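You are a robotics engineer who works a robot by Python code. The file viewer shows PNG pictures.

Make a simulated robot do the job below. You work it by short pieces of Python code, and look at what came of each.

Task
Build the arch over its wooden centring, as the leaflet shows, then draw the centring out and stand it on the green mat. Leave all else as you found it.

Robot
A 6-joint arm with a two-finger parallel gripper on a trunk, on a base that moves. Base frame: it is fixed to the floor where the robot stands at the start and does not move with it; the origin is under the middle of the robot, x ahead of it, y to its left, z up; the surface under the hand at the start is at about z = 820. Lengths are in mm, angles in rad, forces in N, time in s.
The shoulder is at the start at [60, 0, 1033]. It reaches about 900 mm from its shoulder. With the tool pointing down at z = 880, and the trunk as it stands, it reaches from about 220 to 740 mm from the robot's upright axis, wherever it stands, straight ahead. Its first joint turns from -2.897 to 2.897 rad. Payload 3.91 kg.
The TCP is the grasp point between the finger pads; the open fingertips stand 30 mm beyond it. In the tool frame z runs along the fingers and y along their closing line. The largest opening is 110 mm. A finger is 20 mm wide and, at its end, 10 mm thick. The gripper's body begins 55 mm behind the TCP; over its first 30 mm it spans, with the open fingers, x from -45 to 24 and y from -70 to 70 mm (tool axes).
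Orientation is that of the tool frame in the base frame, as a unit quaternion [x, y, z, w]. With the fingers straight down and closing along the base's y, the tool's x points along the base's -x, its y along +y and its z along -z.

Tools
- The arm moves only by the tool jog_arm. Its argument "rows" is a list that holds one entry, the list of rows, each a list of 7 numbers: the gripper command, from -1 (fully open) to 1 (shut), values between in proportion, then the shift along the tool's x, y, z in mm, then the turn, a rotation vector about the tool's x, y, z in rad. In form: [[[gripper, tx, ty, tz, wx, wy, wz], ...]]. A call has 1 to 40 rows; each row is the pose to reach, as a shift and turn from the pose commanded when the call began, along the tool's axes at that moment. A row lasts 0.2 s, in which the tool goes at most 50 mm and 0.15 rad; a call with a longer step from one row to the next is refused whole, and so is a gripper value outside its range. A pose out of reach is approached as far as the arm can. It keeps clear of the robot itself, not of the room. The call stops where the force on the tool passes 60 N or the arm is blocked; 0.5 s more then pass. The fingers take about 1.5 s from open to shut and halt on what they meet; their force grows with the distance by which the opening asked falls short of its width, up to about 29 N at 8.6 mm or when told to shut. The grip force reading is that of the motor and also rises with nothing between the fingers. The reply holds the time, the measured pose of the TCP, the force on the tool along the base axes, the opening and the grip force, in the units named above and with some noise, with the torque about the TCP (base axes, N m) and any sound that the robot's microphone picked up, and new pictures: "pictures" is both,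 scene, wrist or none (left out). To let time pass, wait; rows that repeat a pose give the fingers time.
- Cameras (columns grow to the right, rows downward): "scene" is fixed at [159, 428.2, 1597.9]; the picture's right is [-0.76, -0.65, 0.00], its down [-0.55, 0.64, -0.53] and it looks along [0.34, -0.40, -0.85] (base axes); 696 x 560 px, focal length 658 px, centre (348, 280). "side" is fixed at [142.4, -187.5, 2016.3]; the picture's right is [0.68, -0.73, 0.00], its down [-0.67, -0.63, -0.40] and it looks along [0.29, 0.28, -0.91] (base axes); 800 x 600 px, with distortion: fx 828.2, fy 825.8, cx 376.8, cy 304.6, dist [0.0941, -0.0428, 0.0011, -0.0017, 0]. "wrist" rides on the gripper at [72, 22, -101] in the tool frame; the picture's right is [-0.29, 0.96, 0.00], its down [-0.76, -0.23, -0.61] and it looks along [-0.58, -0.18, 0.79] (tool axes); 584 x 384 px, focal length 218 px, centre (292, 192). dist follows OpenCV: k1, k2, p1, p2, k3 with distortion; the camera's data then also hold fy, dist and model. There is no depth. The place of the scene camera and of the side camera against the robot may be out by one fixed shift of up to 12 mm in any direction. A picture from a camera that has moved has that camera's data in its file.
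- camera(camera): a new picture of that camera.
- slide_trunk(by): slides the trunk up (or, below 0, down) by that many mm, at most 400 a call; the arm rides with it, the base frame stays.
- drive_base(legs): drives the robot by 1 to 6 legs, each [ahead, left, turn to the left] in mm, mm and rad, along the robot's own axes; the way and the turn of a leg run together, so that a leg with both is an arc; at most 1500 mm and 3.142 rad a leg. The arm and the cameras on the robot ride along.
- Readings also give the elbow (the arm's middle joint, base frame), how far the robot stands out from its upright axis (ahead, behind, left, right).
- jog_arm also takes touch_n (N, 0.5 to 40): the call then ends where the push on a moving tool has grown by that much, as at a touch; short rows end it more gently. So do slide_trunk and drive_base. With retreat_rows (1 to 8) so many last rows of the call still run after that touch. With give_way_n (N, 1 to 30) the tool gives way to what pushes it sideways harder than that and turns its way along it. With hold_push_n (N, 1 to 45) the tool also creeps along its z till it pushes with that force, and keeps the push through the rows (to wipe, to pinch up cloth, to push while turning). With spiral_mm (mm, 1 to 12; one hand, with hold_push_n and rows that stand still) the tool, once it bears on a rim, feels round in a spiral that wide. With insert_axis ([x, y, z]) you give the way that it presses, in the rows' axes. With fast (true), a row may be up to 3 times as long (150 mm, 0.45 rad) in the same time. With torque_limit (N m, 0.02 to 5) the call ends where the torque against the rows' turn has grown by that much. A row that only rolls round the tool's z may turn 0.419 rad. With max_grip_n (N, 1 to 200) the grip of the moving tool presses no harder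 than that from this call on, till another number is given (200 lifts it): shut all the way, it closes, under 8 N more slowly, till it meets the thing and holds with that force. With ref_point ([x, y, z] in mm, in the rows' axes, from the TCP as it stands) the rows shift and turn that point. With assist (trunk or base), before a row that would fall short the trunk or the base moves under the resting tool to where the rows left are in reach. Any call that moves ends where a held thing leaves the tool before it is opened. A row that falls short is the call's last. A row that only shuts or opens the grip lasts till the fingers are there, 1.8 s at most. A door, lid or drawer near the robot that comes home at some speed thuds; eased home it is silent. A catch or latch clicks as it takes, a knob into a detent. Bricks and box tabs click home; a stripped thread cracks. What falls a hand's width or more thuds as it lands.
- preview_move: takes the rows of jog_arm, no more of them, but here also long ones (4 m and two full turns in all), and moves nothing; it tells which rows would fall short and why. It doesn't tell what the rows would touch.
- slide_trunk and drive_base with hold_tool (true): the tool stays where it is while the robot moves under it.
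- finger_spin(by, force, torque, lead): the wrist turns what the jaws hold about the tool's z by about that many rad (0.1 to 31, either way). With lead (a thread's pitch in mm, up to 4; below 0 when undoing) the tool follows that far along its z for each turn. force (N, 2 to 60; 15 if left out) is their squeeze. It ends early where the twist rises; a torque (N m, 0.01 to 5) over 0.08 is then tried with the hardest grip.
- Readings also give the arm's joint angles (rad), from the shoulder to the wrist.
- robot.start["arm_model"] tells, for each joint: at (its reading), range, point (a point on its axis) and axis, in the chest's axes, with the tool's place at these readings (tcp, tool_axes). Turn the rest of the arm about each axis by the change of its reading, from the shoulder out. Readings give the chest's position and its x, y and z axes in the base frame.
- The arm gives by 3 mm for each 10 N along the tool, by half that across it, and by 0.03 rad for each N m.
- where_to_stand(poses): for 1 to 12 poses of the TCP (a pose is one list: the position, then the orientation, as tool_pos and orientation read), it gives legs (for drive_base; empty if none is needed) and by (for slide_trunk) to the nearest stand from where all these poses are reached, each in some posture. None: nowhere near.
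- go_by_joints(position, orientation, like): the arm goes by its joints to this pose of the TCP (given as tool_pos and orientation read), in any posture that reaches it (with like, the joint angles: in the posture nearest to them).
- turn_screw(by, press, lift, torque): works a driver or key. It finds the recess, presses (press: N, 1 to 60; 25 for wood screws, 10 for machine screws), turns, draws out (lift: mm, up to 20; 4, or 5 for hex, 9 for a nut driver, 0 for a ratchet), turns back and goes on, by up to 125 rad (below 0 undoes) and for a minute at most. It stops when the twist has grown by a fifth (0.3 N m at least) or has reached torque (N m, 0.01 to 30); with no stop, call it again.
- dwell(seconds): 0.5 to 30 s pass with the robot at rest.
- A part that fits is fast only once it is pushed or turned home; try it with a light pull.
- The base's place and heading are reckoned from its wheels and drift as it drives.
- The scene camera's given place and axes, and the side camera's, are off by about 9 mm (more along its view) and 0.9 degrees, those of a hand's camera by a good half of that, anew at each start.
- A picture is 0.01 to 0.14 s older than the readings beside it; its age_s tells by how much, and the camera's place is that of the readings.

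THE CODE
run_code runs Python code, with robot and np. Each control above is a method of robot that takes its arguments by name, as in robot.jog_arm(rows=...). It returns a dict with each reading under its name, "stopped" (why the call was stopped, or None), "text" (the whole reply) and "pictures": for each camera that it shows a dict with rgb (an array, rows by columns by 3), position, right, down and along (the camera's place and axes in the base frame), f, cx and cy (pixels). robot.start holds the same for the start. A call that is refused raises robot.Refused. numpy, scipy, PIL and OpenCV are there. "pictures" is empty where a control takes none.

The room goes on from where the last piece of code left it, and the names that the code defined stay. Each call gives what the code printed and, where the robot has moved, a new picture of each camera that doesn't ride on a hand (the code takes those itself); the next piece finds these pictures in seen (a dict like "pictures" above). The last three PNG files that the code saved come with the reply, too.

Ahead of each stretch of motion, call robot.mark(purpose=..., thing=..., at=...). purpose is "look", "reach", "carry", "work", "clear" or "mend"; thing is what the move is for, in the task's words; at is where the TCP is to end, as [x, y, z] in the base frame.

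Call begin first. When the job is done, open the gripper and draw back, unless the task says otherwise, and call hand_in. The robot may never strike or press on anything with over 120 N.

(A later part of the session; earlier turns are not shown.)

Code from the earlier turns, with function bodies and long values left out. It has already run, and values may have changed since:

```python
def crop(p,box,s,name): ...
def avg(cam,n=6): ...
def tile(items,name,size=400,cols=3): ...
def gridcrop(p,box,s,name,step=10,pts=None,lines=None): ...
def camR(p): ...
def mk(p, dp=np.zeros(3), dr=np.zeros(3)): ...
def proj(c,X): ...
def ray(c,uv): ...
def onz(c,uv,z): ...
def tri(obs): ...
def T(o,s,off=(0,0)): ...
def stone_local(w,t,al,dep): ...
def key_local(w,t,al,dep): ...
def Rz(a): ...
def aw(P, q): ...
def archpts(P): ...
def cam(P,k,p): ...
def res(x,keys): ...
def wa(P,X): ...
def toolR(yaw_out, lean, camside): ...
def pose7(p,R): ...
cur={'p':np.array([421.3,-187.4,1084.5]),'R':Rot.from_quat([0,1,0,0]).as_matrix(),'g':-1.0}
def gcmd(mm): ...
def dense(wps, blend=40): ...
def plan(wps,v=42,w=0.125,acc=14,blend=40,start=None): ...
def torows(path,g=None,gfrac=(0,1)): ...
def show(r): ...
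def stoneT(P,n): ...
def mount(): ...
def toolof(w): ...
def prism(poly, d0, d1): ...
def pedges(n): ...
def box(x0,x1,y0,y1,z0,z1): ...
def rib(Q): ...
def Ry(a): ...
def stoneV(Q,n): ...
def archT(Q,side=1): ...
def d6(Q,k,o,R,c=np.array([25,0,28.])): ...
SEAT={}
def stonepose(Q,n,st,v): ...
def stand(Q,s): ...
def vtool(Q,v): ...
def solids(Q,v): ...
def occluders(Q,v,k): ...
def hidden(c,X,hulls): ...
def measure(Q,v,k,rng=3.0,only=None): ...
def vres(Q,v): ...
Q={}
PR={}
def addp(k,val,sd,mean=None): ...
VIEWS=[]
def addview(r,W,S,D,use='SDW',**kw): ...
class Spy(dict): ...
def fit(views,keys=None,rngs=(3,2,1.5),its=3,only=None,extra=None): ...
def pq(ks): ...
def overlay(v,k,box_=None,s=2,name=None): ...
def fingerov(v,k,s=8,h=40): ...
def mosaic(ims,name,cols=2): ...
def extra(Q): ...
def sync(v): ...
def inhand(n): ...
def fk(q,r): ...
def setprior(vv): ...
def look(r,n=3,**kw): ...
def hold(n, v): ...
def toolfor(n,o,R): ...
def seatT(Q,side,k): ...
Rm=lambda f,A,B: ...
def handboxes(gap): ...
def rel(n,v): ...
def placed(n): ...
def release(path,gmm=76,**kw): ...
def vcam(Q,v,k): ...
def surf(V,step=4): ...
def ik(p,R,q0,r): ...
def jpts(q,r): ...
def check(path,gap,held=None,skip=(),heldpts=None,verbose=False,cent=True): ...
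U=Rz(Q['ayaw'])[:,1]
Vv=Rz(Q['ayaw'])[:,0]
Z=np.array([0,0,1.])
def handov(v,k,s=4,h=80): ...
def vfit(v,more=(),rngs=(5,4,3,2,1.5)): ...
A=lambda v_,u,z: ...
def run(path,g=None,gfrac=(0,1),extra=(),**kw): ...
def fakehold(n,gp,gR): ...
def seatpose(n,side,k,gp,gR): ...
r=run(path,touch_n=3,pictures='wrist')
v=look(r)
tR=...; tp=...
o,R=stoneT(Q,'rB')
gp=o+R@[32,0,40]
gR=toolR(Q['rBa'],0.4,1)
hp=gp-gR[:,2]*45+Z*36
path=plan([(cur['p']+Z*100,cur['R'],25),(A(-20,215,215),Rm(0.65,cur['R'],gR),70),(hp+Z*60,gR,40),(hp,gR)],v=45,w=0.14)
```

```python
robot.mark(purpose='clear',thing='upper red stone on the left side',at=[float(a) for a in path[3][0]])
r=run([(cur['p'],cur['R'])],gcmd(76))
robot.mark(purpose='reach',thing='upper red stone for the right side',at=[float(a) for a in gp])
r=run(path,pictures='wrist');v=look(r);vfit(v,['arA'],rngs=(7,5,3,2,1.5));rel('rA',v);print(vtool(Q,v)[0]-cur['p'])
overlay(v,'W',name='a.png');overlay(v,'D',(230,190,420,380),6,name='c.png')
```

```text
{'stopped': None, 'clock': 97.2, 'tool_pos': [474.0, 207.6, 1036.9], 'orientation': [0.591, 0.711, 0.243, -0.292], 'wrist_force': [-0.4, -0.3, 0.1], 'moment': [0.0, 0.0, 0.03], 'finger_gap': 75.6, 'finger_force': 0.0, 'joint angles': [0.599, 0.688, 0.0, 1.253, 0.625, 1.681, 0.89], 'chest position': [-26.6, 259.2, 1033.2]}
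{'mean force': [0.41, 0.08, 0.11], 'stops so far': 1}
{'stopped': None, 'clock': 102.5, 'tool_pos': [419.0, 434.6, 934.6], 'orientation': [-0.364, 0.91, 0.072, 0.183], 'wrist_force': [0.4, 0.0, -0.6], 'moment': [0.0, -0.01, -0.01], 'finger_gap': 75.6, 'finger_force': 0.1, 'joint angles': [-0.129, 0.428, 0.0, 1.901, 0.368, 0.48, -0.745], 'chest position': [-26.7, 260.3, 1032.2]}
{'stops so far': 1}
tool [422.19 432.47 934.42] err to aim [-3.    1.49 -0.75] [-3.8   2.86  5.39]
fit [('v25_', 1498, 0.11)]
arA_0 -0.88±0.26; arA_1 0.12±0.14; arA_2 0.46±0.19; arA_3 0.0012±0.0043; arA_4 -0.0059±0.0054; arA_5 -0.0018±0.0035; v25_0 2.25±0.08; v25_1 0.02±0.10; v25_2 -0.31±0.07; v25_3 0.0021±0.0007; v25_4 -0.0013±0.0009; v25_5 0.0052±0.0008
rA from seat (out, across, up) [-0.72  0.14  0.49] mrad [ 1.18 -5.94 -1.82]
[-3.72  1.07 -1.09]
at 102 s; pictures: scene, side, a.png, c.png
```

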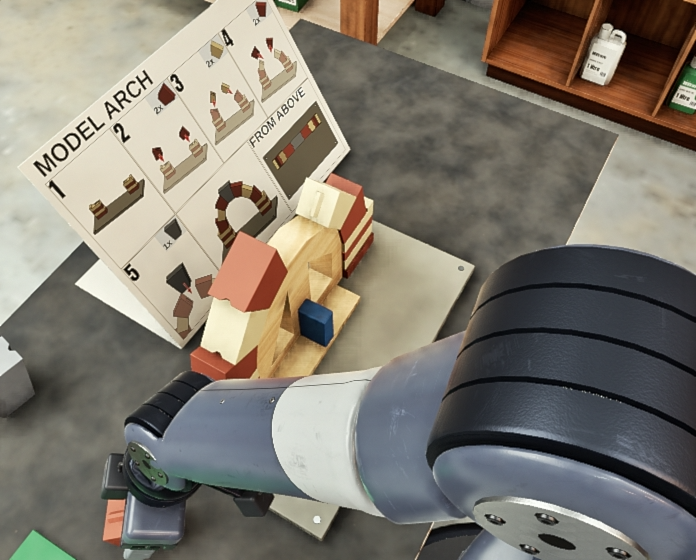

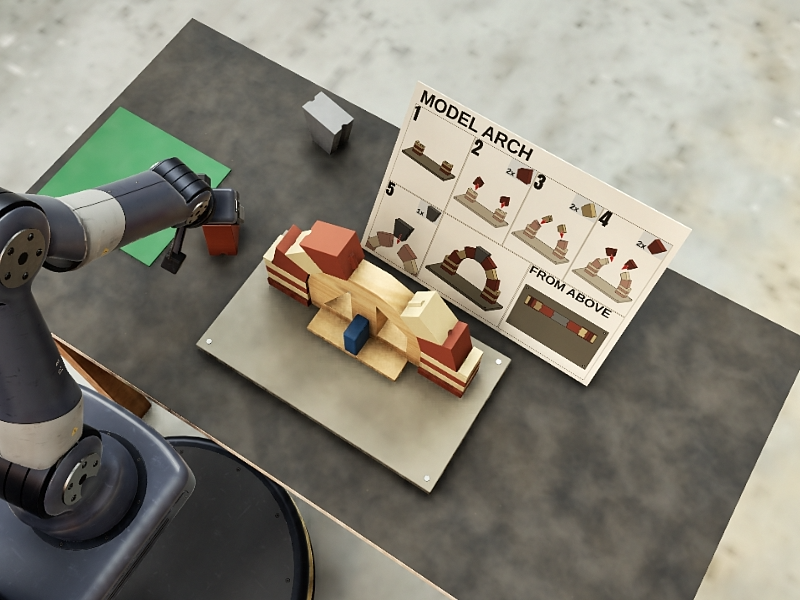

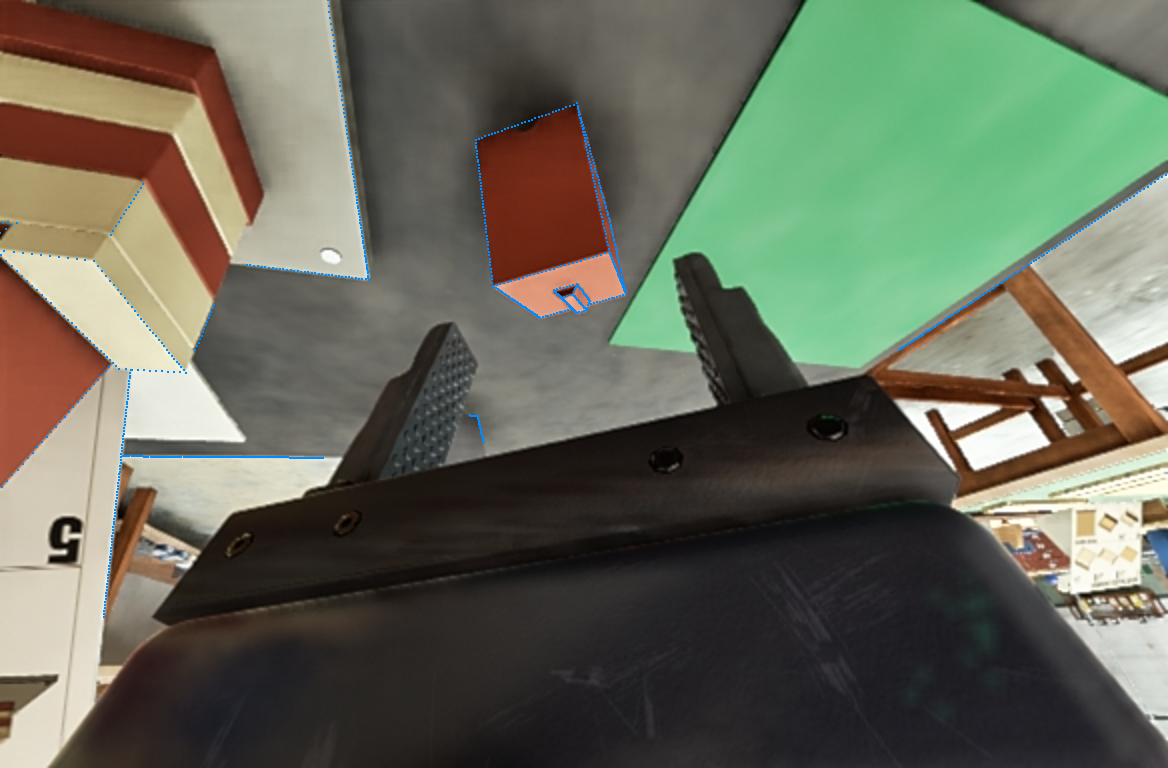

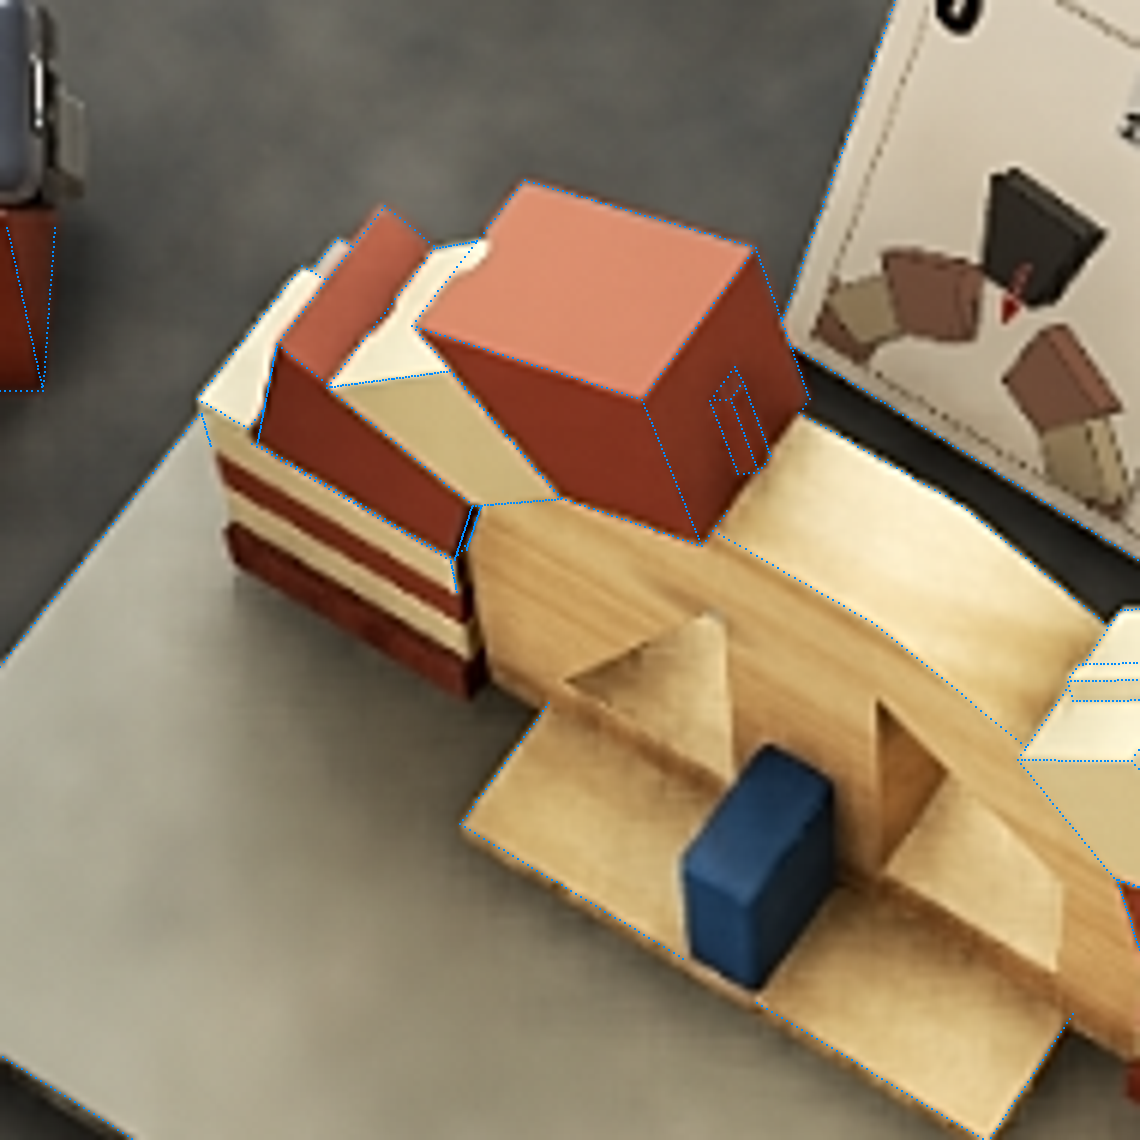

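```python
sync(v)
r=run(plan([(gp,gR)],v=24,acc=10),extra=[1],pictures='wrist');v=look(r);vfit(v);hold('rB',v);sync(v);PR['hrB_4']=(0,0.004)
SEAT['rB']=(-1,2);o,R=seatT(Q,-1,2);tp,tR=toolfor('rB',o,R);hp=tp+R@[15,0,15]
print(wa(Q,cur['p']),wa(Q,hp))
path=plan([(cur['p']+Z*120-Vv*30,cur['R'],60),(A(-115,130,190),Rm(0.55,cur['R'],tR),100),(hp+Z*65-U*22-Vv*35,tR,45),(hp,tR)],v=45,w=0.135,acc=12)
check(path,45,'rB',verbose=['held']);check(path+[(tp,tR)],45,'rB')
overlay(v,'W',name='a.png')
```

```text
{'stopped': None, 'clock': 105.3, 'tool_pos': [437.5, 446.4, 858.1], 'orientation': [-0.365, 0.91, 0.073, 0.184], 'wrist_force': [0.2, 0.0, 1.1], 'moment': [0.0, -0.02, 0.02], 'finger_gap': 44.6, 'finger_force': 28.9, 'joint angles': [-0.145, 0.656, 0.0, 1.873, 0.592, 0.295, -0.972], 'chest position': [-26.5, 260.4, 1032.2]}
{'stops so far': 1}
tool [440.31 444.04 857.83] err to aim [2.38 1.04 0.11] [-1.4   1.03  5.66]
fit [('v26_', 1104, 0.1)]
v26_0 2.44±0.10; v26_1 1.58±0.08; v26_2 -1.54±0.14; v26_3 0.0015±0.0010; v26_4 0.0008±0.0013; v26_5 0.0004±0.0014
in hand raw [-13.47  -0.21  49.22] [   5.4  -999.98   -1.52]
[  4.91 289.77 -55.25] [ -0.   -48.24 148.99]
held (5.3, 'table', 0.5) held (21.3, 'table', 1.5) held (47.9, 'table', 2.5) held (75.0, 'plow1', 3.5) held (69.6, 'lip1', 4.5) held (68.5, 'lip1', 5.5) held (63.3, 'rC', 6.5) held (58.4, 'rC', 7.5) held (58.4, 'rC', 8.5) held (56.9, 'rA', 9.5) held (46.5, 'rA', 10.5) held (38.8, 'rA', 11.5) held (25.4, 'rA', 12.5) held (34.7, 'rA', 13.5) held (55.4, 'cA', 14.5) held (32.5, 'cA', 15.5) held (17.6, 'cArib', 16.5) held (12.4, 'cArib', 17.5) held (10.7, 'cArib', 18.5) 
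rows 19 {'fingers': (11.3, 'table', 0.0), 'body': (34.6, 'rA', 18.5), 'cam': (74.2, 'plate', 0.0), 'held': (2.6, 'table', 0.0), 'fore': (87.3, 'rC', 0.0), 'upper': (152.6, 'table', 0.0)} ikerr 0.0000 
 qmin [-0.14  0.08  0.    1.39 -0.52  0.3  -1.8 ] qmax [ 0.38  0.65  0.    1.9   0.58  1.32 -0.69] max dq/row [0.07 0.12 0.   0.08 0.11 0.15 0.15]
every row is in reach

rows 20 {'fingers': (8.5, 'cA', 19.5), 'body': (16.9, 'rA', 19.5), 'cam': (74.2, 'plate', 0.0), 'held': (0.1, 'cA', 19.5), 'fore': (87.3, 'rC', 0.0), 'upper': (152.6, 'table', 0.0)} ikerr 0.0000 
 qmin [-0.14  0.08  0.    1.39 -0.53  0.3  -1.8 ] qmax [ 0.38  0.65  0.    1.9   0.58  1.32 -0.69] max dq/row [0.07 0.12 0.   0.08 0.11 0.15 0.15]
every row is in reach
at 105 s; pictures: scene, side, a.png
```

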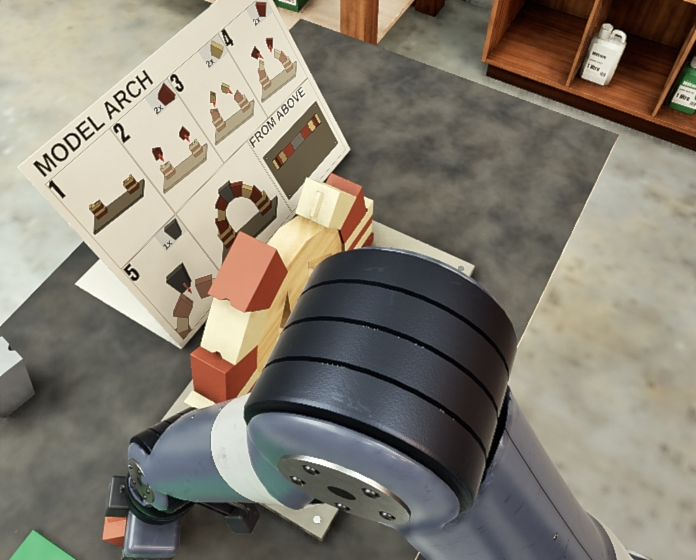

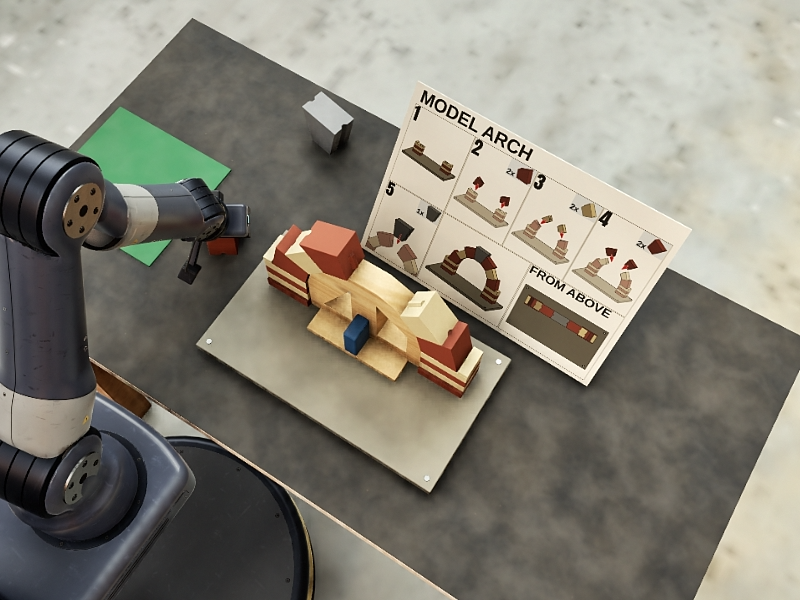

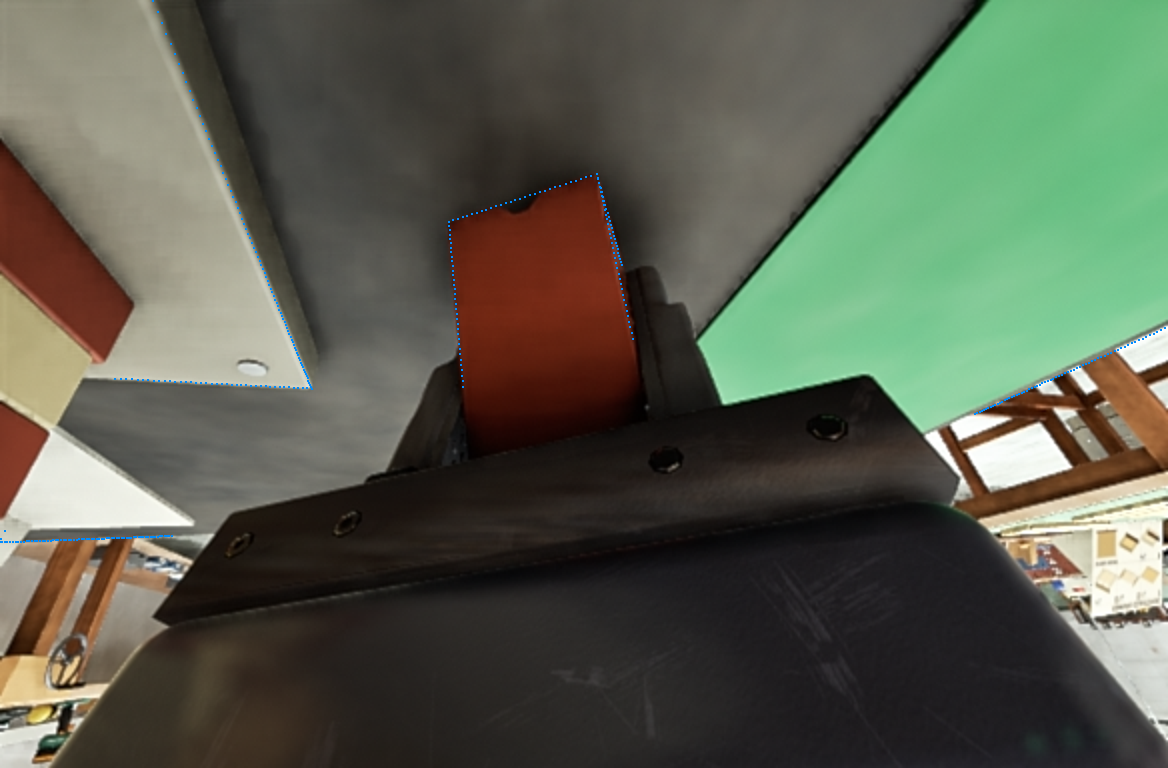

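```python
hp=tp+R@[16,0,17]
path=plan([(cur['p']+Z*120-Vv*30,cur['R'],60),(A(-130,125,195),Rm(0.55,cur['R'],tR),100),(hp+Z*72-U*18-Vv*40,tR,45),(hp,tR)],v=45,w=0.135,acc=12)
check(path,45,'rB',verbose=['held'])
robot.mark(purpose='carry',thing='red stone onto the right cream stone',at=[float(a) for a in tp])
r=run(path,pictures='wrist');v=look(r);vfit(v,['hrB'],rngs=(7,5,4,3,2))
ks=fit([VIEWS[15]]+VIEWS[-3:],keys=lambda k:k[0]=='v' or k[:3] in('hrB','acA','arA','st3'),rngs=(2,1.5,),its=6);rel('rB',v);rel('cA',v);rel('rA',v)
overlay(v,'W',name='a.png');overlay(v,'D',(300,210,500,410),5,name='b.png')
```

```text
held (5.4, 'table', 0.5) held (21.5, 'table', 1.5) held (48.5, 'table', 2.5) held (75.0, 'plow1', 3.5) held (70.0, 'lip1', 4.5) held (70.1, 'lip1', 5.5) held (65.7, 'rC', 6.5) held (62.6, 'rC', 7.5) held (67.2, 'rC', 8.5) held (65.1, 'rA', 9.5) held (59.2, 'rA', 10.5) held (50.0, 'rA', 11.5) held (36.4, 'rA', 12.5) held (44.1, 'rA', 13.5) held (62.2, 'rA', 14.5) held (37.0, 'cArib', 15.5) held (21.0, 'cArib', 16.5) held (14.8, 'cArib', 17.5) held (12.7, 'cArib', 18.5) 
rows 19 {'fingers': (11.3, 'table', 0.0), 'body': (35.8, 'lip1', 0.0), 'cam': (74.2, 'plate', 0.0), 'held': (2.7, 'table', 0.0), 'fore': (87.3, 'rC', 0.0), 'upper': (152.6, 'table', 0.0)} ikerr 0.0000 
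 qmin [-0.14  0.04  0.    1.39 -0.52  0.3  -1.81] qmax [ 0.37  0.65  0.    1.9   0.58  1.33 -0.69] max dq/row [0.07 0.12 0.   0.08 0.11 0.15 0.15]
every row is in reach
{'stopped': None, 'clock': 109.5, 'tool_pos': [491.7, 109.9, 1065.1], 'orientation': [0.743, -0.622, 0.192, 0.156], 'wrist_force': [-0.1, -0.1, -1.5], 'moment': [0.0, 0.03, 0.01], 'finger_gap': 44.6, 'finger_force': 28.5, 'joint angles': [0.33, 0.456, 0.0, 1.415, -0.518, 1.15, -1.703], 'chest position': [-26.4, 259.9, 1032.2]}
{'stops so far': 1}
tool [ 493.85  108.31 1064.8 ] err to aim [-0.79 -2.74  0.64] [ 1.57 -5.6  -5.68]
fit [('v27_', 1204, 0.1)]
hrB_0 0.40±0.18; hrB_1 0.08±0.11; hrB_2 0.63±0.27; hrB_3 -0.0021±0.0027; hrB_4 -0.0004±0.0038; hrB_5 0.0004±0.0034; v27_0 -1.28±0.18; v27_1 -0.56±0.15; v27_2 -0.28±0.32; v27_3 -0.0008±0.0008; v27_4 -0.0009±0.0010; v27_5 0.0010±0.0011
fit [('v15_', 1780, 0.1), ('v25_', 1498, 0.11), ('v26_', 1111, 0.1), ('v27_', 1207, 0.1)]
rB from seat (out, across, up) [17.59 -0.95 17.13] mrad [-4.29 -0.13 -6.77]
cA from seat (out, across, up) [-0.51  0.21  0.85] mrad [-5.77  9.76  5.54]
rA from seat (out, across, up) [-0.71  0.14  0.48] mrad [ 0.86 -6.2  -1.86]
at 109 s; pictures: scene, side, a.png, b.png
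```

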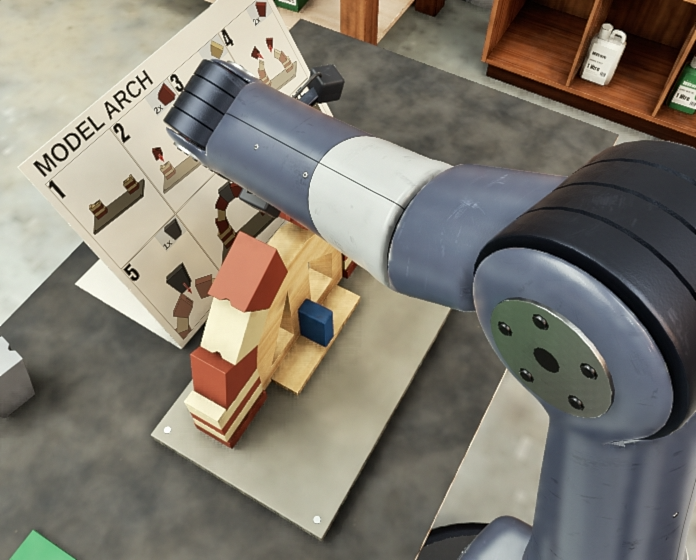

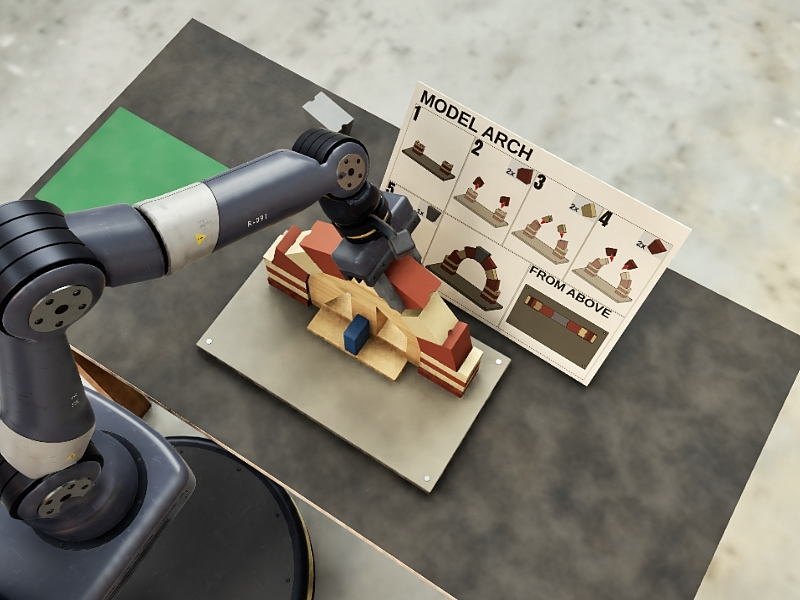

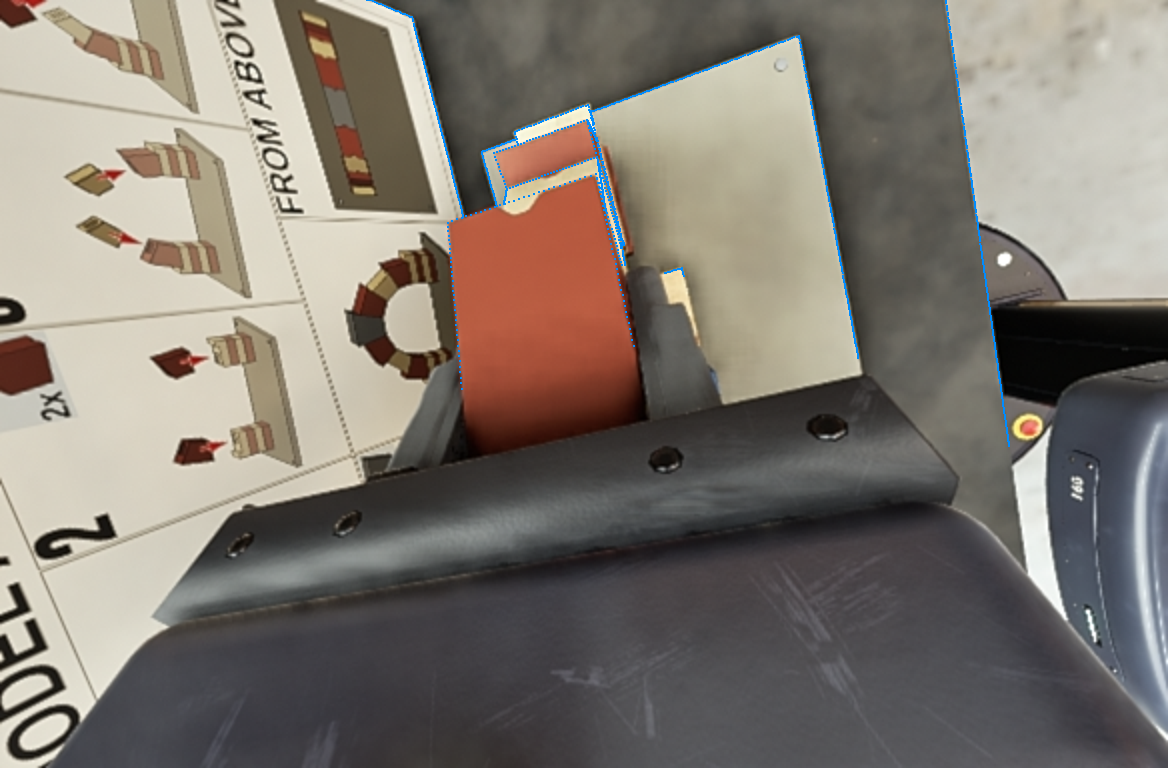

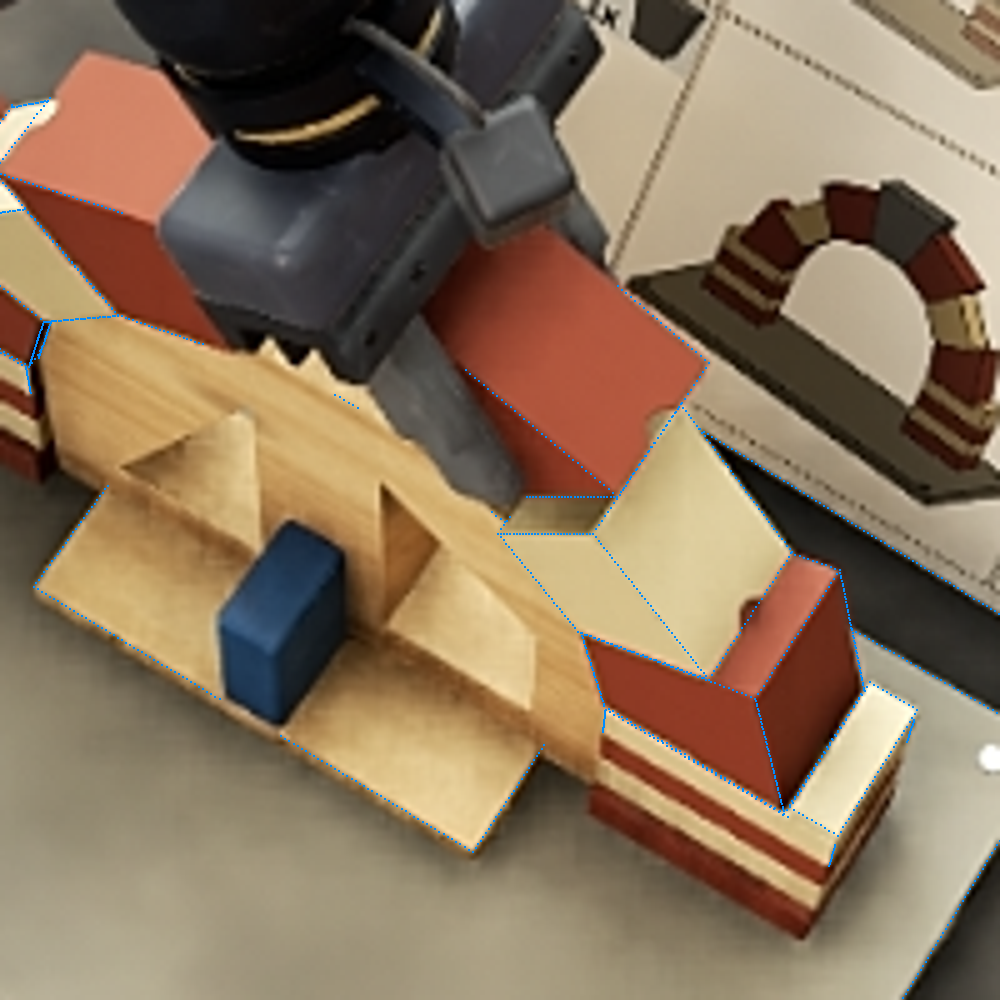

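```python
sync(v);o,R=seatT(Q,-1,2);tp,tR=toolfor('rB',o,R)
path=plan([(tp+R@[4.5,0.2,6],tR,4),(tp+R@[-0.7,0.2,0.3],tR)],v=3.2,acc=1.6)
r=run(path,touch_n=3,pictures='wrist');v=look(r);vfit(v);rel('rB',v)
overlay(v,'W',name='a.png');overlay(v,'D',(300,210,500,410),5,name='b.png')
```

```text
{'stopped': "stopped in row 10: the force on the tool changed by as much as was asked; the commanded pose now lies on the row's line, as far along as the tool got", 'clock': 112.1, 'tool_pos': [493.0, 110.8, 1040.3], 'orientation': [0.745, -0.619, 0.192, 0.157], 'wrist_force': [-0.3, 0.7, -0.9], 'moment': [0.0, -0.03, 0.02], 'finger_gap': 44.6, 'finger_force': 29.0, 'joint angles': [0.33, 0.482, 0.0, 1.452, -0.532, 1.091, -1.676], 'chest position': [-26.5, 259.8, 1032.2]}
{'stops so far': 1, 'stopped in row 10': "the force on the tool changed by as much as was asked; the commanded pose now lies on the row's line, as far along as the tool got"}
of 10 rows
tool [ 494.2   109.18 1040.39] err to aim [-0.38  0.34  0.09] [ 1.49 -0.33 -0.08]
fit [('v28_', 1198, 0.11)]
v28_0 0.93±0.14; v28_1 -0.89±0.13; v28_2 -0.82±0.29; v28_3 0.0001±0.0008; v28_4 -0.0008±0.0010; v28_5 -0.0001±0.0010
rB from seat (out, across, up) [-0.81  0.34  1.73] mrad [ 0.74  0.2  -0.57]
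at 112 s; pictures: scene, side, a.png, b.png
```

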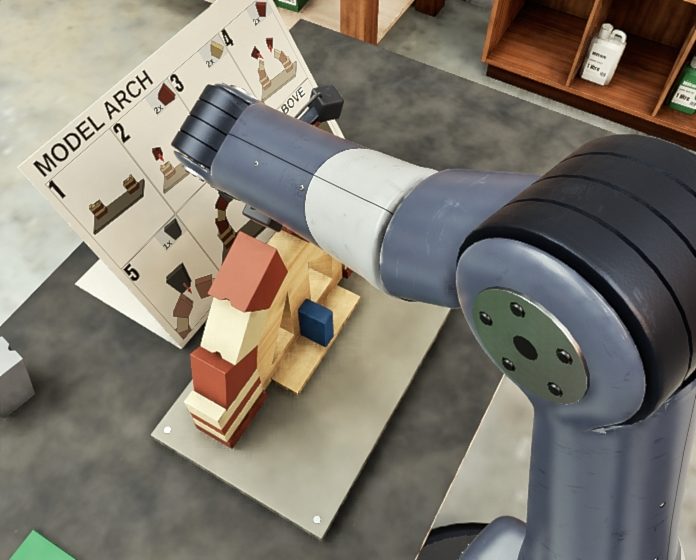

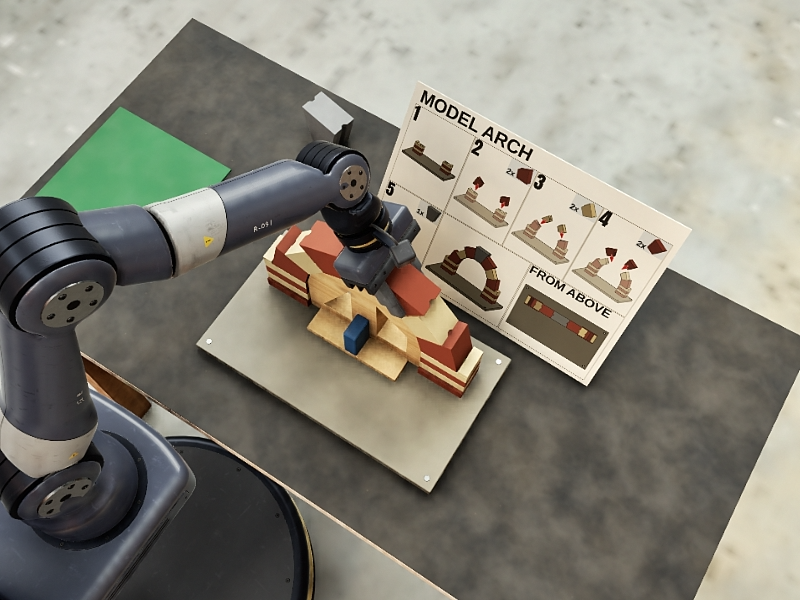

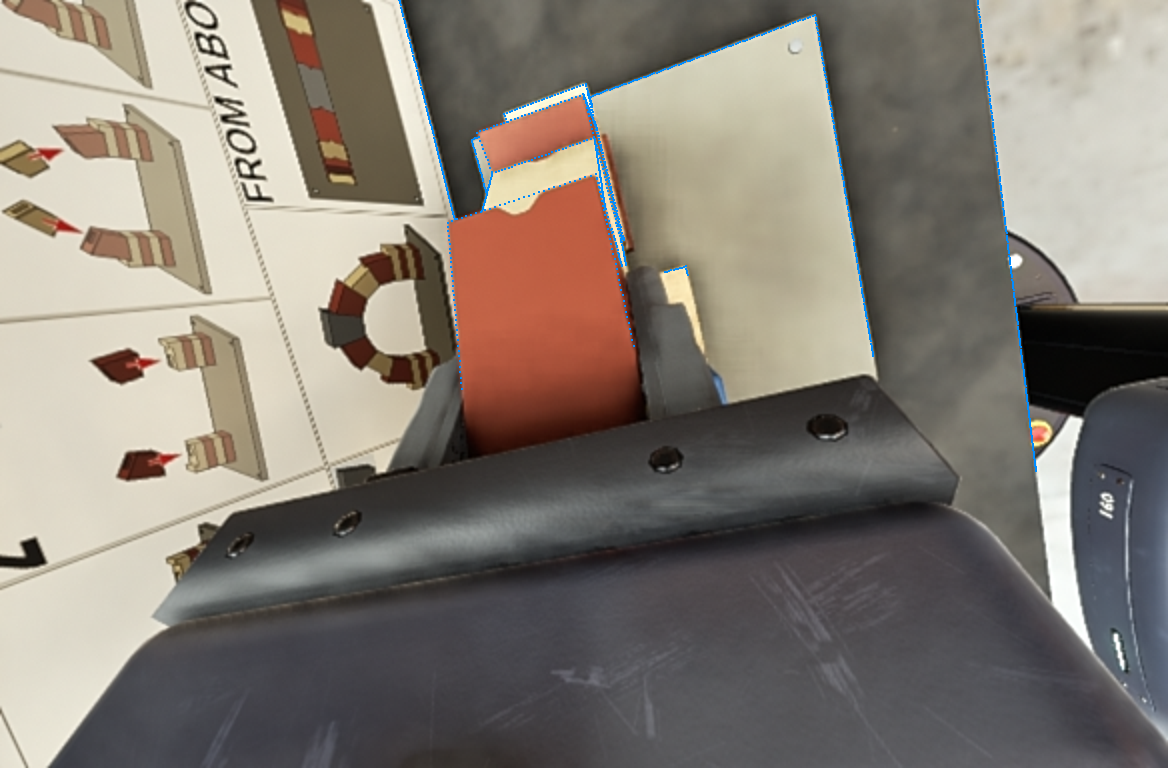

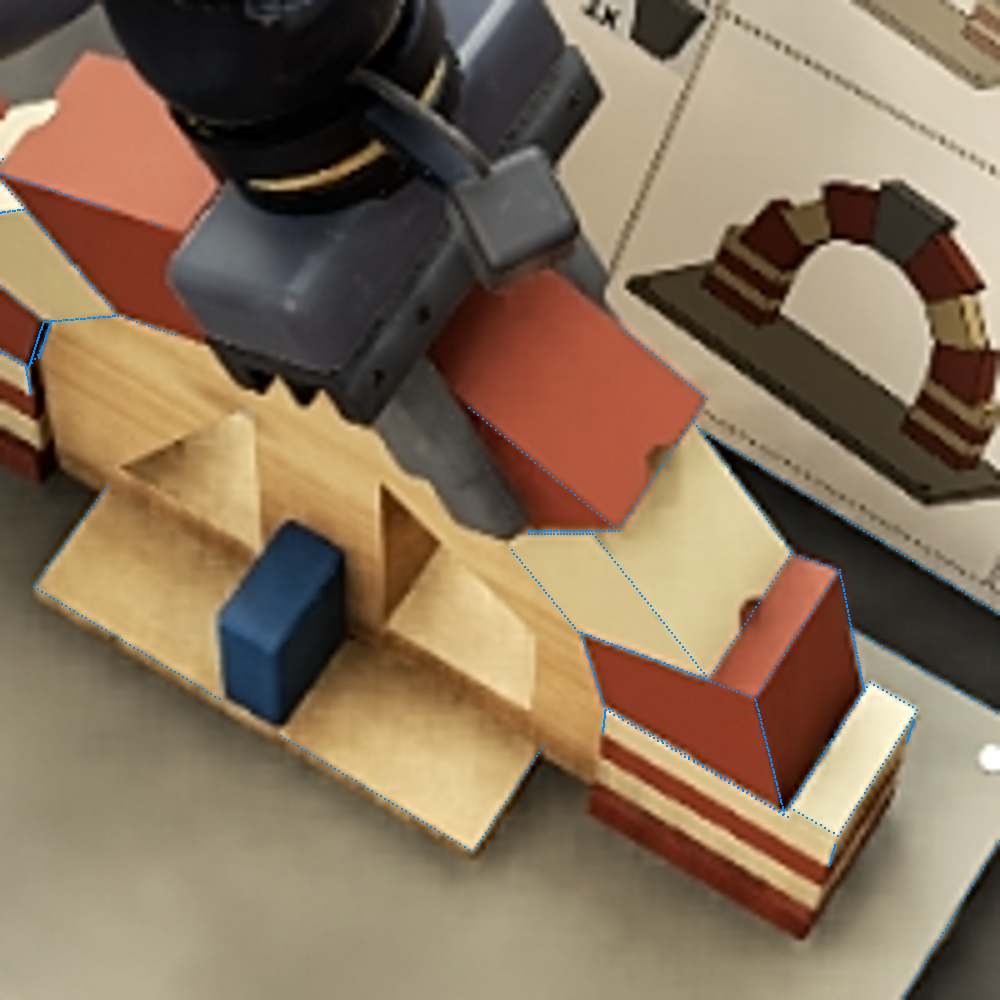

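```python
sync(v);placed('rB')
o,R=stoneT(Q,'K');gp=o+R@[-1,0,52];gR=toolR(Q['Ka'],-0.18,-1);hp=gp-gR[:,2]*74
path=plan([(cur['p']+Z*115,cur['R'],25),(A(70,190,225),gR,80),(hp+Z*55-Vv*35,gR,40),(hp,gR)],v=45,w=0.14,acc=12);check(path,76,verbose=['fingers'])
check(path+plan([(gp,gR)],start=(hp,gR)),76)
```

```text
fingers (15.4, 'rB', 0.5) fingers (15.4, 'rB', 1.5) fingers (15.6, 'rB', 2.5) fingers (41.6, 'rB', 3.5) fingers (54.9, 'rB', 4.5) fingers (52.0, 'rA', 5.5) fingers (53.2, 'rA', 6.5) fingers (68.6, 'rA', 7.5) fingers (83.2, 'rA', 8.5) fingers (101.6, 'rA', 9.5) fingers (115.5, 'rC', 10.5) fingers (116.1, 'leaf', 11.5) fingers (111.6, 'leaf', 12.5) fingers (91.8, 'K', 13.5) fingers (62.0, 'K', 14.5) fingers (38.1, 'K', 15.5) fingers (26.4, 'K', 16.5) fingers (24.1, 'K', 17.5) 
rows 18 {'fingers': (15.4, 'rB', 0.0), 'body': (18.0, 'rA', 0.0), 'cam': (35.8, 'leaf', 17.5), 'fore': (88.9, 'leaf', 17.5), 'upper': (108.8, 'rA', 17.5)} ikerr 0.0000 
 qmin [-0.01  0.41  0.    0.24 -0.53  1.1  -1.81] qmax [ 0.33  1.29  0.    1.43  0.18  1.58 -1.33] max dq/row [0.05 0.13 0.   0.16 0.13 0.11 0.08]
every row is in reach

rows 23 {'fingers': (15.4, 'rB', 0.0), 'body': (18.0, 'rA', 0.0), 'cam': (35.8, 'leaf', 17.5), 'fore': (82.4, 'leaf', 20.0), 'upper': (92.2, 'rA', 22.5)} ikerr 0.0000 
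 qmin [-0.03  0.41  0.    0.24 -0.53  1.1  -1.81] qmax [ 0.33  1.37  0.    1.43  0.18  1.58 -1.33] max dq/row [0.05 0.13 0.   0.16 0.13 0.11 0.08]
every row is in reach
at 112 s; pictures: scene, side
```

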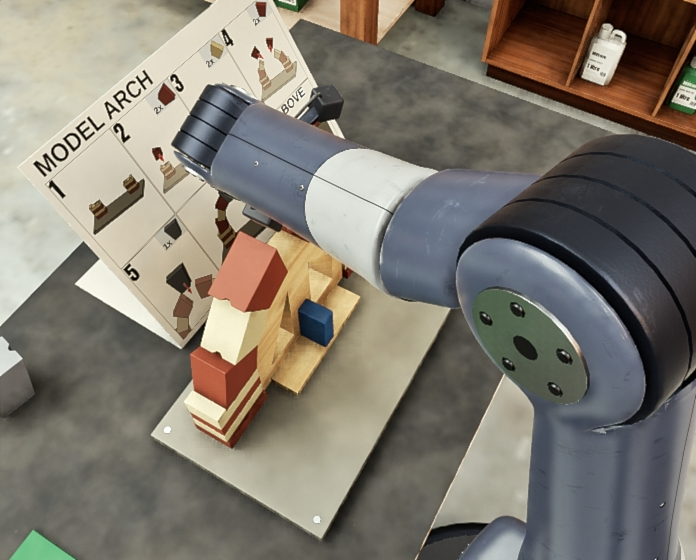

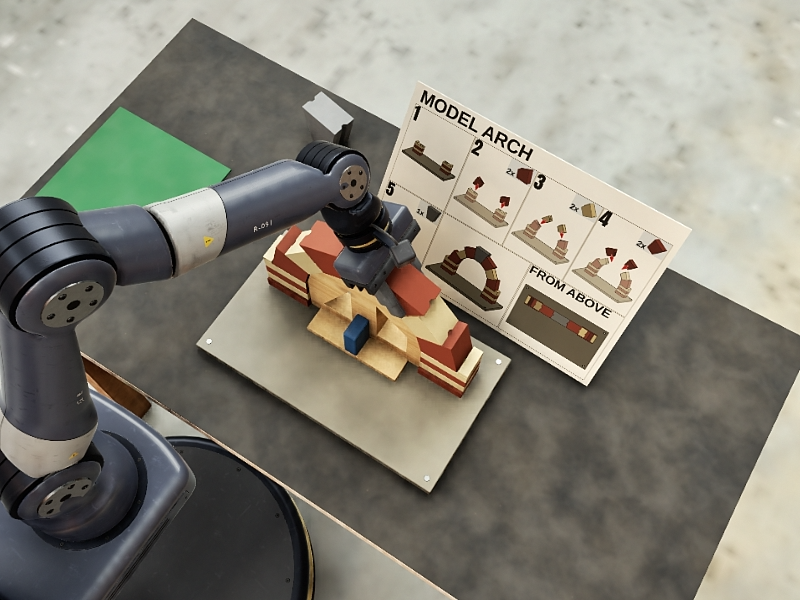

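```python
robot.mark(purpose='clear',thing='upper red stone on the right side',at=[float(a) for a in path[3][0]])
r=run([(cur['p'],cur['R'])],gcmd(76))
robot.mark(purpose='reach',thing='keystone',at=[float(a) for a in gp])
r=run(path,pictures='wrist');v=look(r);vfit(v,['arB'],rngs=(7,5,3,2,1.5));rel('rB',v);print(vtool(Q,v)[0]-cur['p'])
overlay(v,'W',name='a.png');overlay(v,'D',(250,190,500,410),5,name='c.png')
```

```text
{'stopped': None, 'clock': 112.9, 'tool_pos': [493.0, 111.5, 1040.1], 'orientation': [0.745, -0.619, 0.192, 0.157], 'wrist_force': [0.1, 0.1, -0.2], 'moment': [0.0, 0.02, 0.01], 'finger_gap': 75.8, 'finger_force': 0.1, 'joint angles': [0.33, 0.485, 0.0, 1.45, -0.534, 1.093, -1.676], 'chest position': [-26.5, 259.9, 1032.2]}
{'mean force': [-0.31, 0.11, -0.39], 'stops so far': 1}
{'stopped': None, 'clock': 116.8, 'tool_pos': [696.9, 444.3, 942.8], 'orientation': [-0.694, 0.715, 0.064, 0.063], 'wrist_force': [0.0, -0.2, 0.0], 'moment': [0.0, 0.01, -0.04], 'finger_gap': 75.8, 'finger_force': 0.0, 'joint angles': [-0.016, 1.272, 0.0, 0.274, 0.176, 1.555, -1.337], 'chest position': [-25.1, 259.8, 1032.5]}
{'stops so far': 1}
tool [698.01 441.76 943.18] err to aim [-0.63  0.39  0.66] [-0.36  4.32  6.13]
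fit [('v29_', 1234, 0.11)]
arB_0 -0.82±0.20; arB_1 0.96±0.15; arB_2 0.22±0.29; arB_3 -0.0052±0.0041; arB_4 -0.0119±0.0046; arB_5 -0.0025±0.0039; v29_0 0.08±0.13; v29_1 -1.75±0.11; v29_2 -0.52±0.27; v29_3 0.0015±0.0012; v29_4 -0.0007±0.0013; v29_5 0.0030±0.0013
rB from seat (out, across, up) [-0.49  0.81  0.28] mrad [ -5.16 -11.92  -2.5 ]
[0.56 0.18 0.35]
at 117 s; pictures: scene, side, a.png, c.png
```

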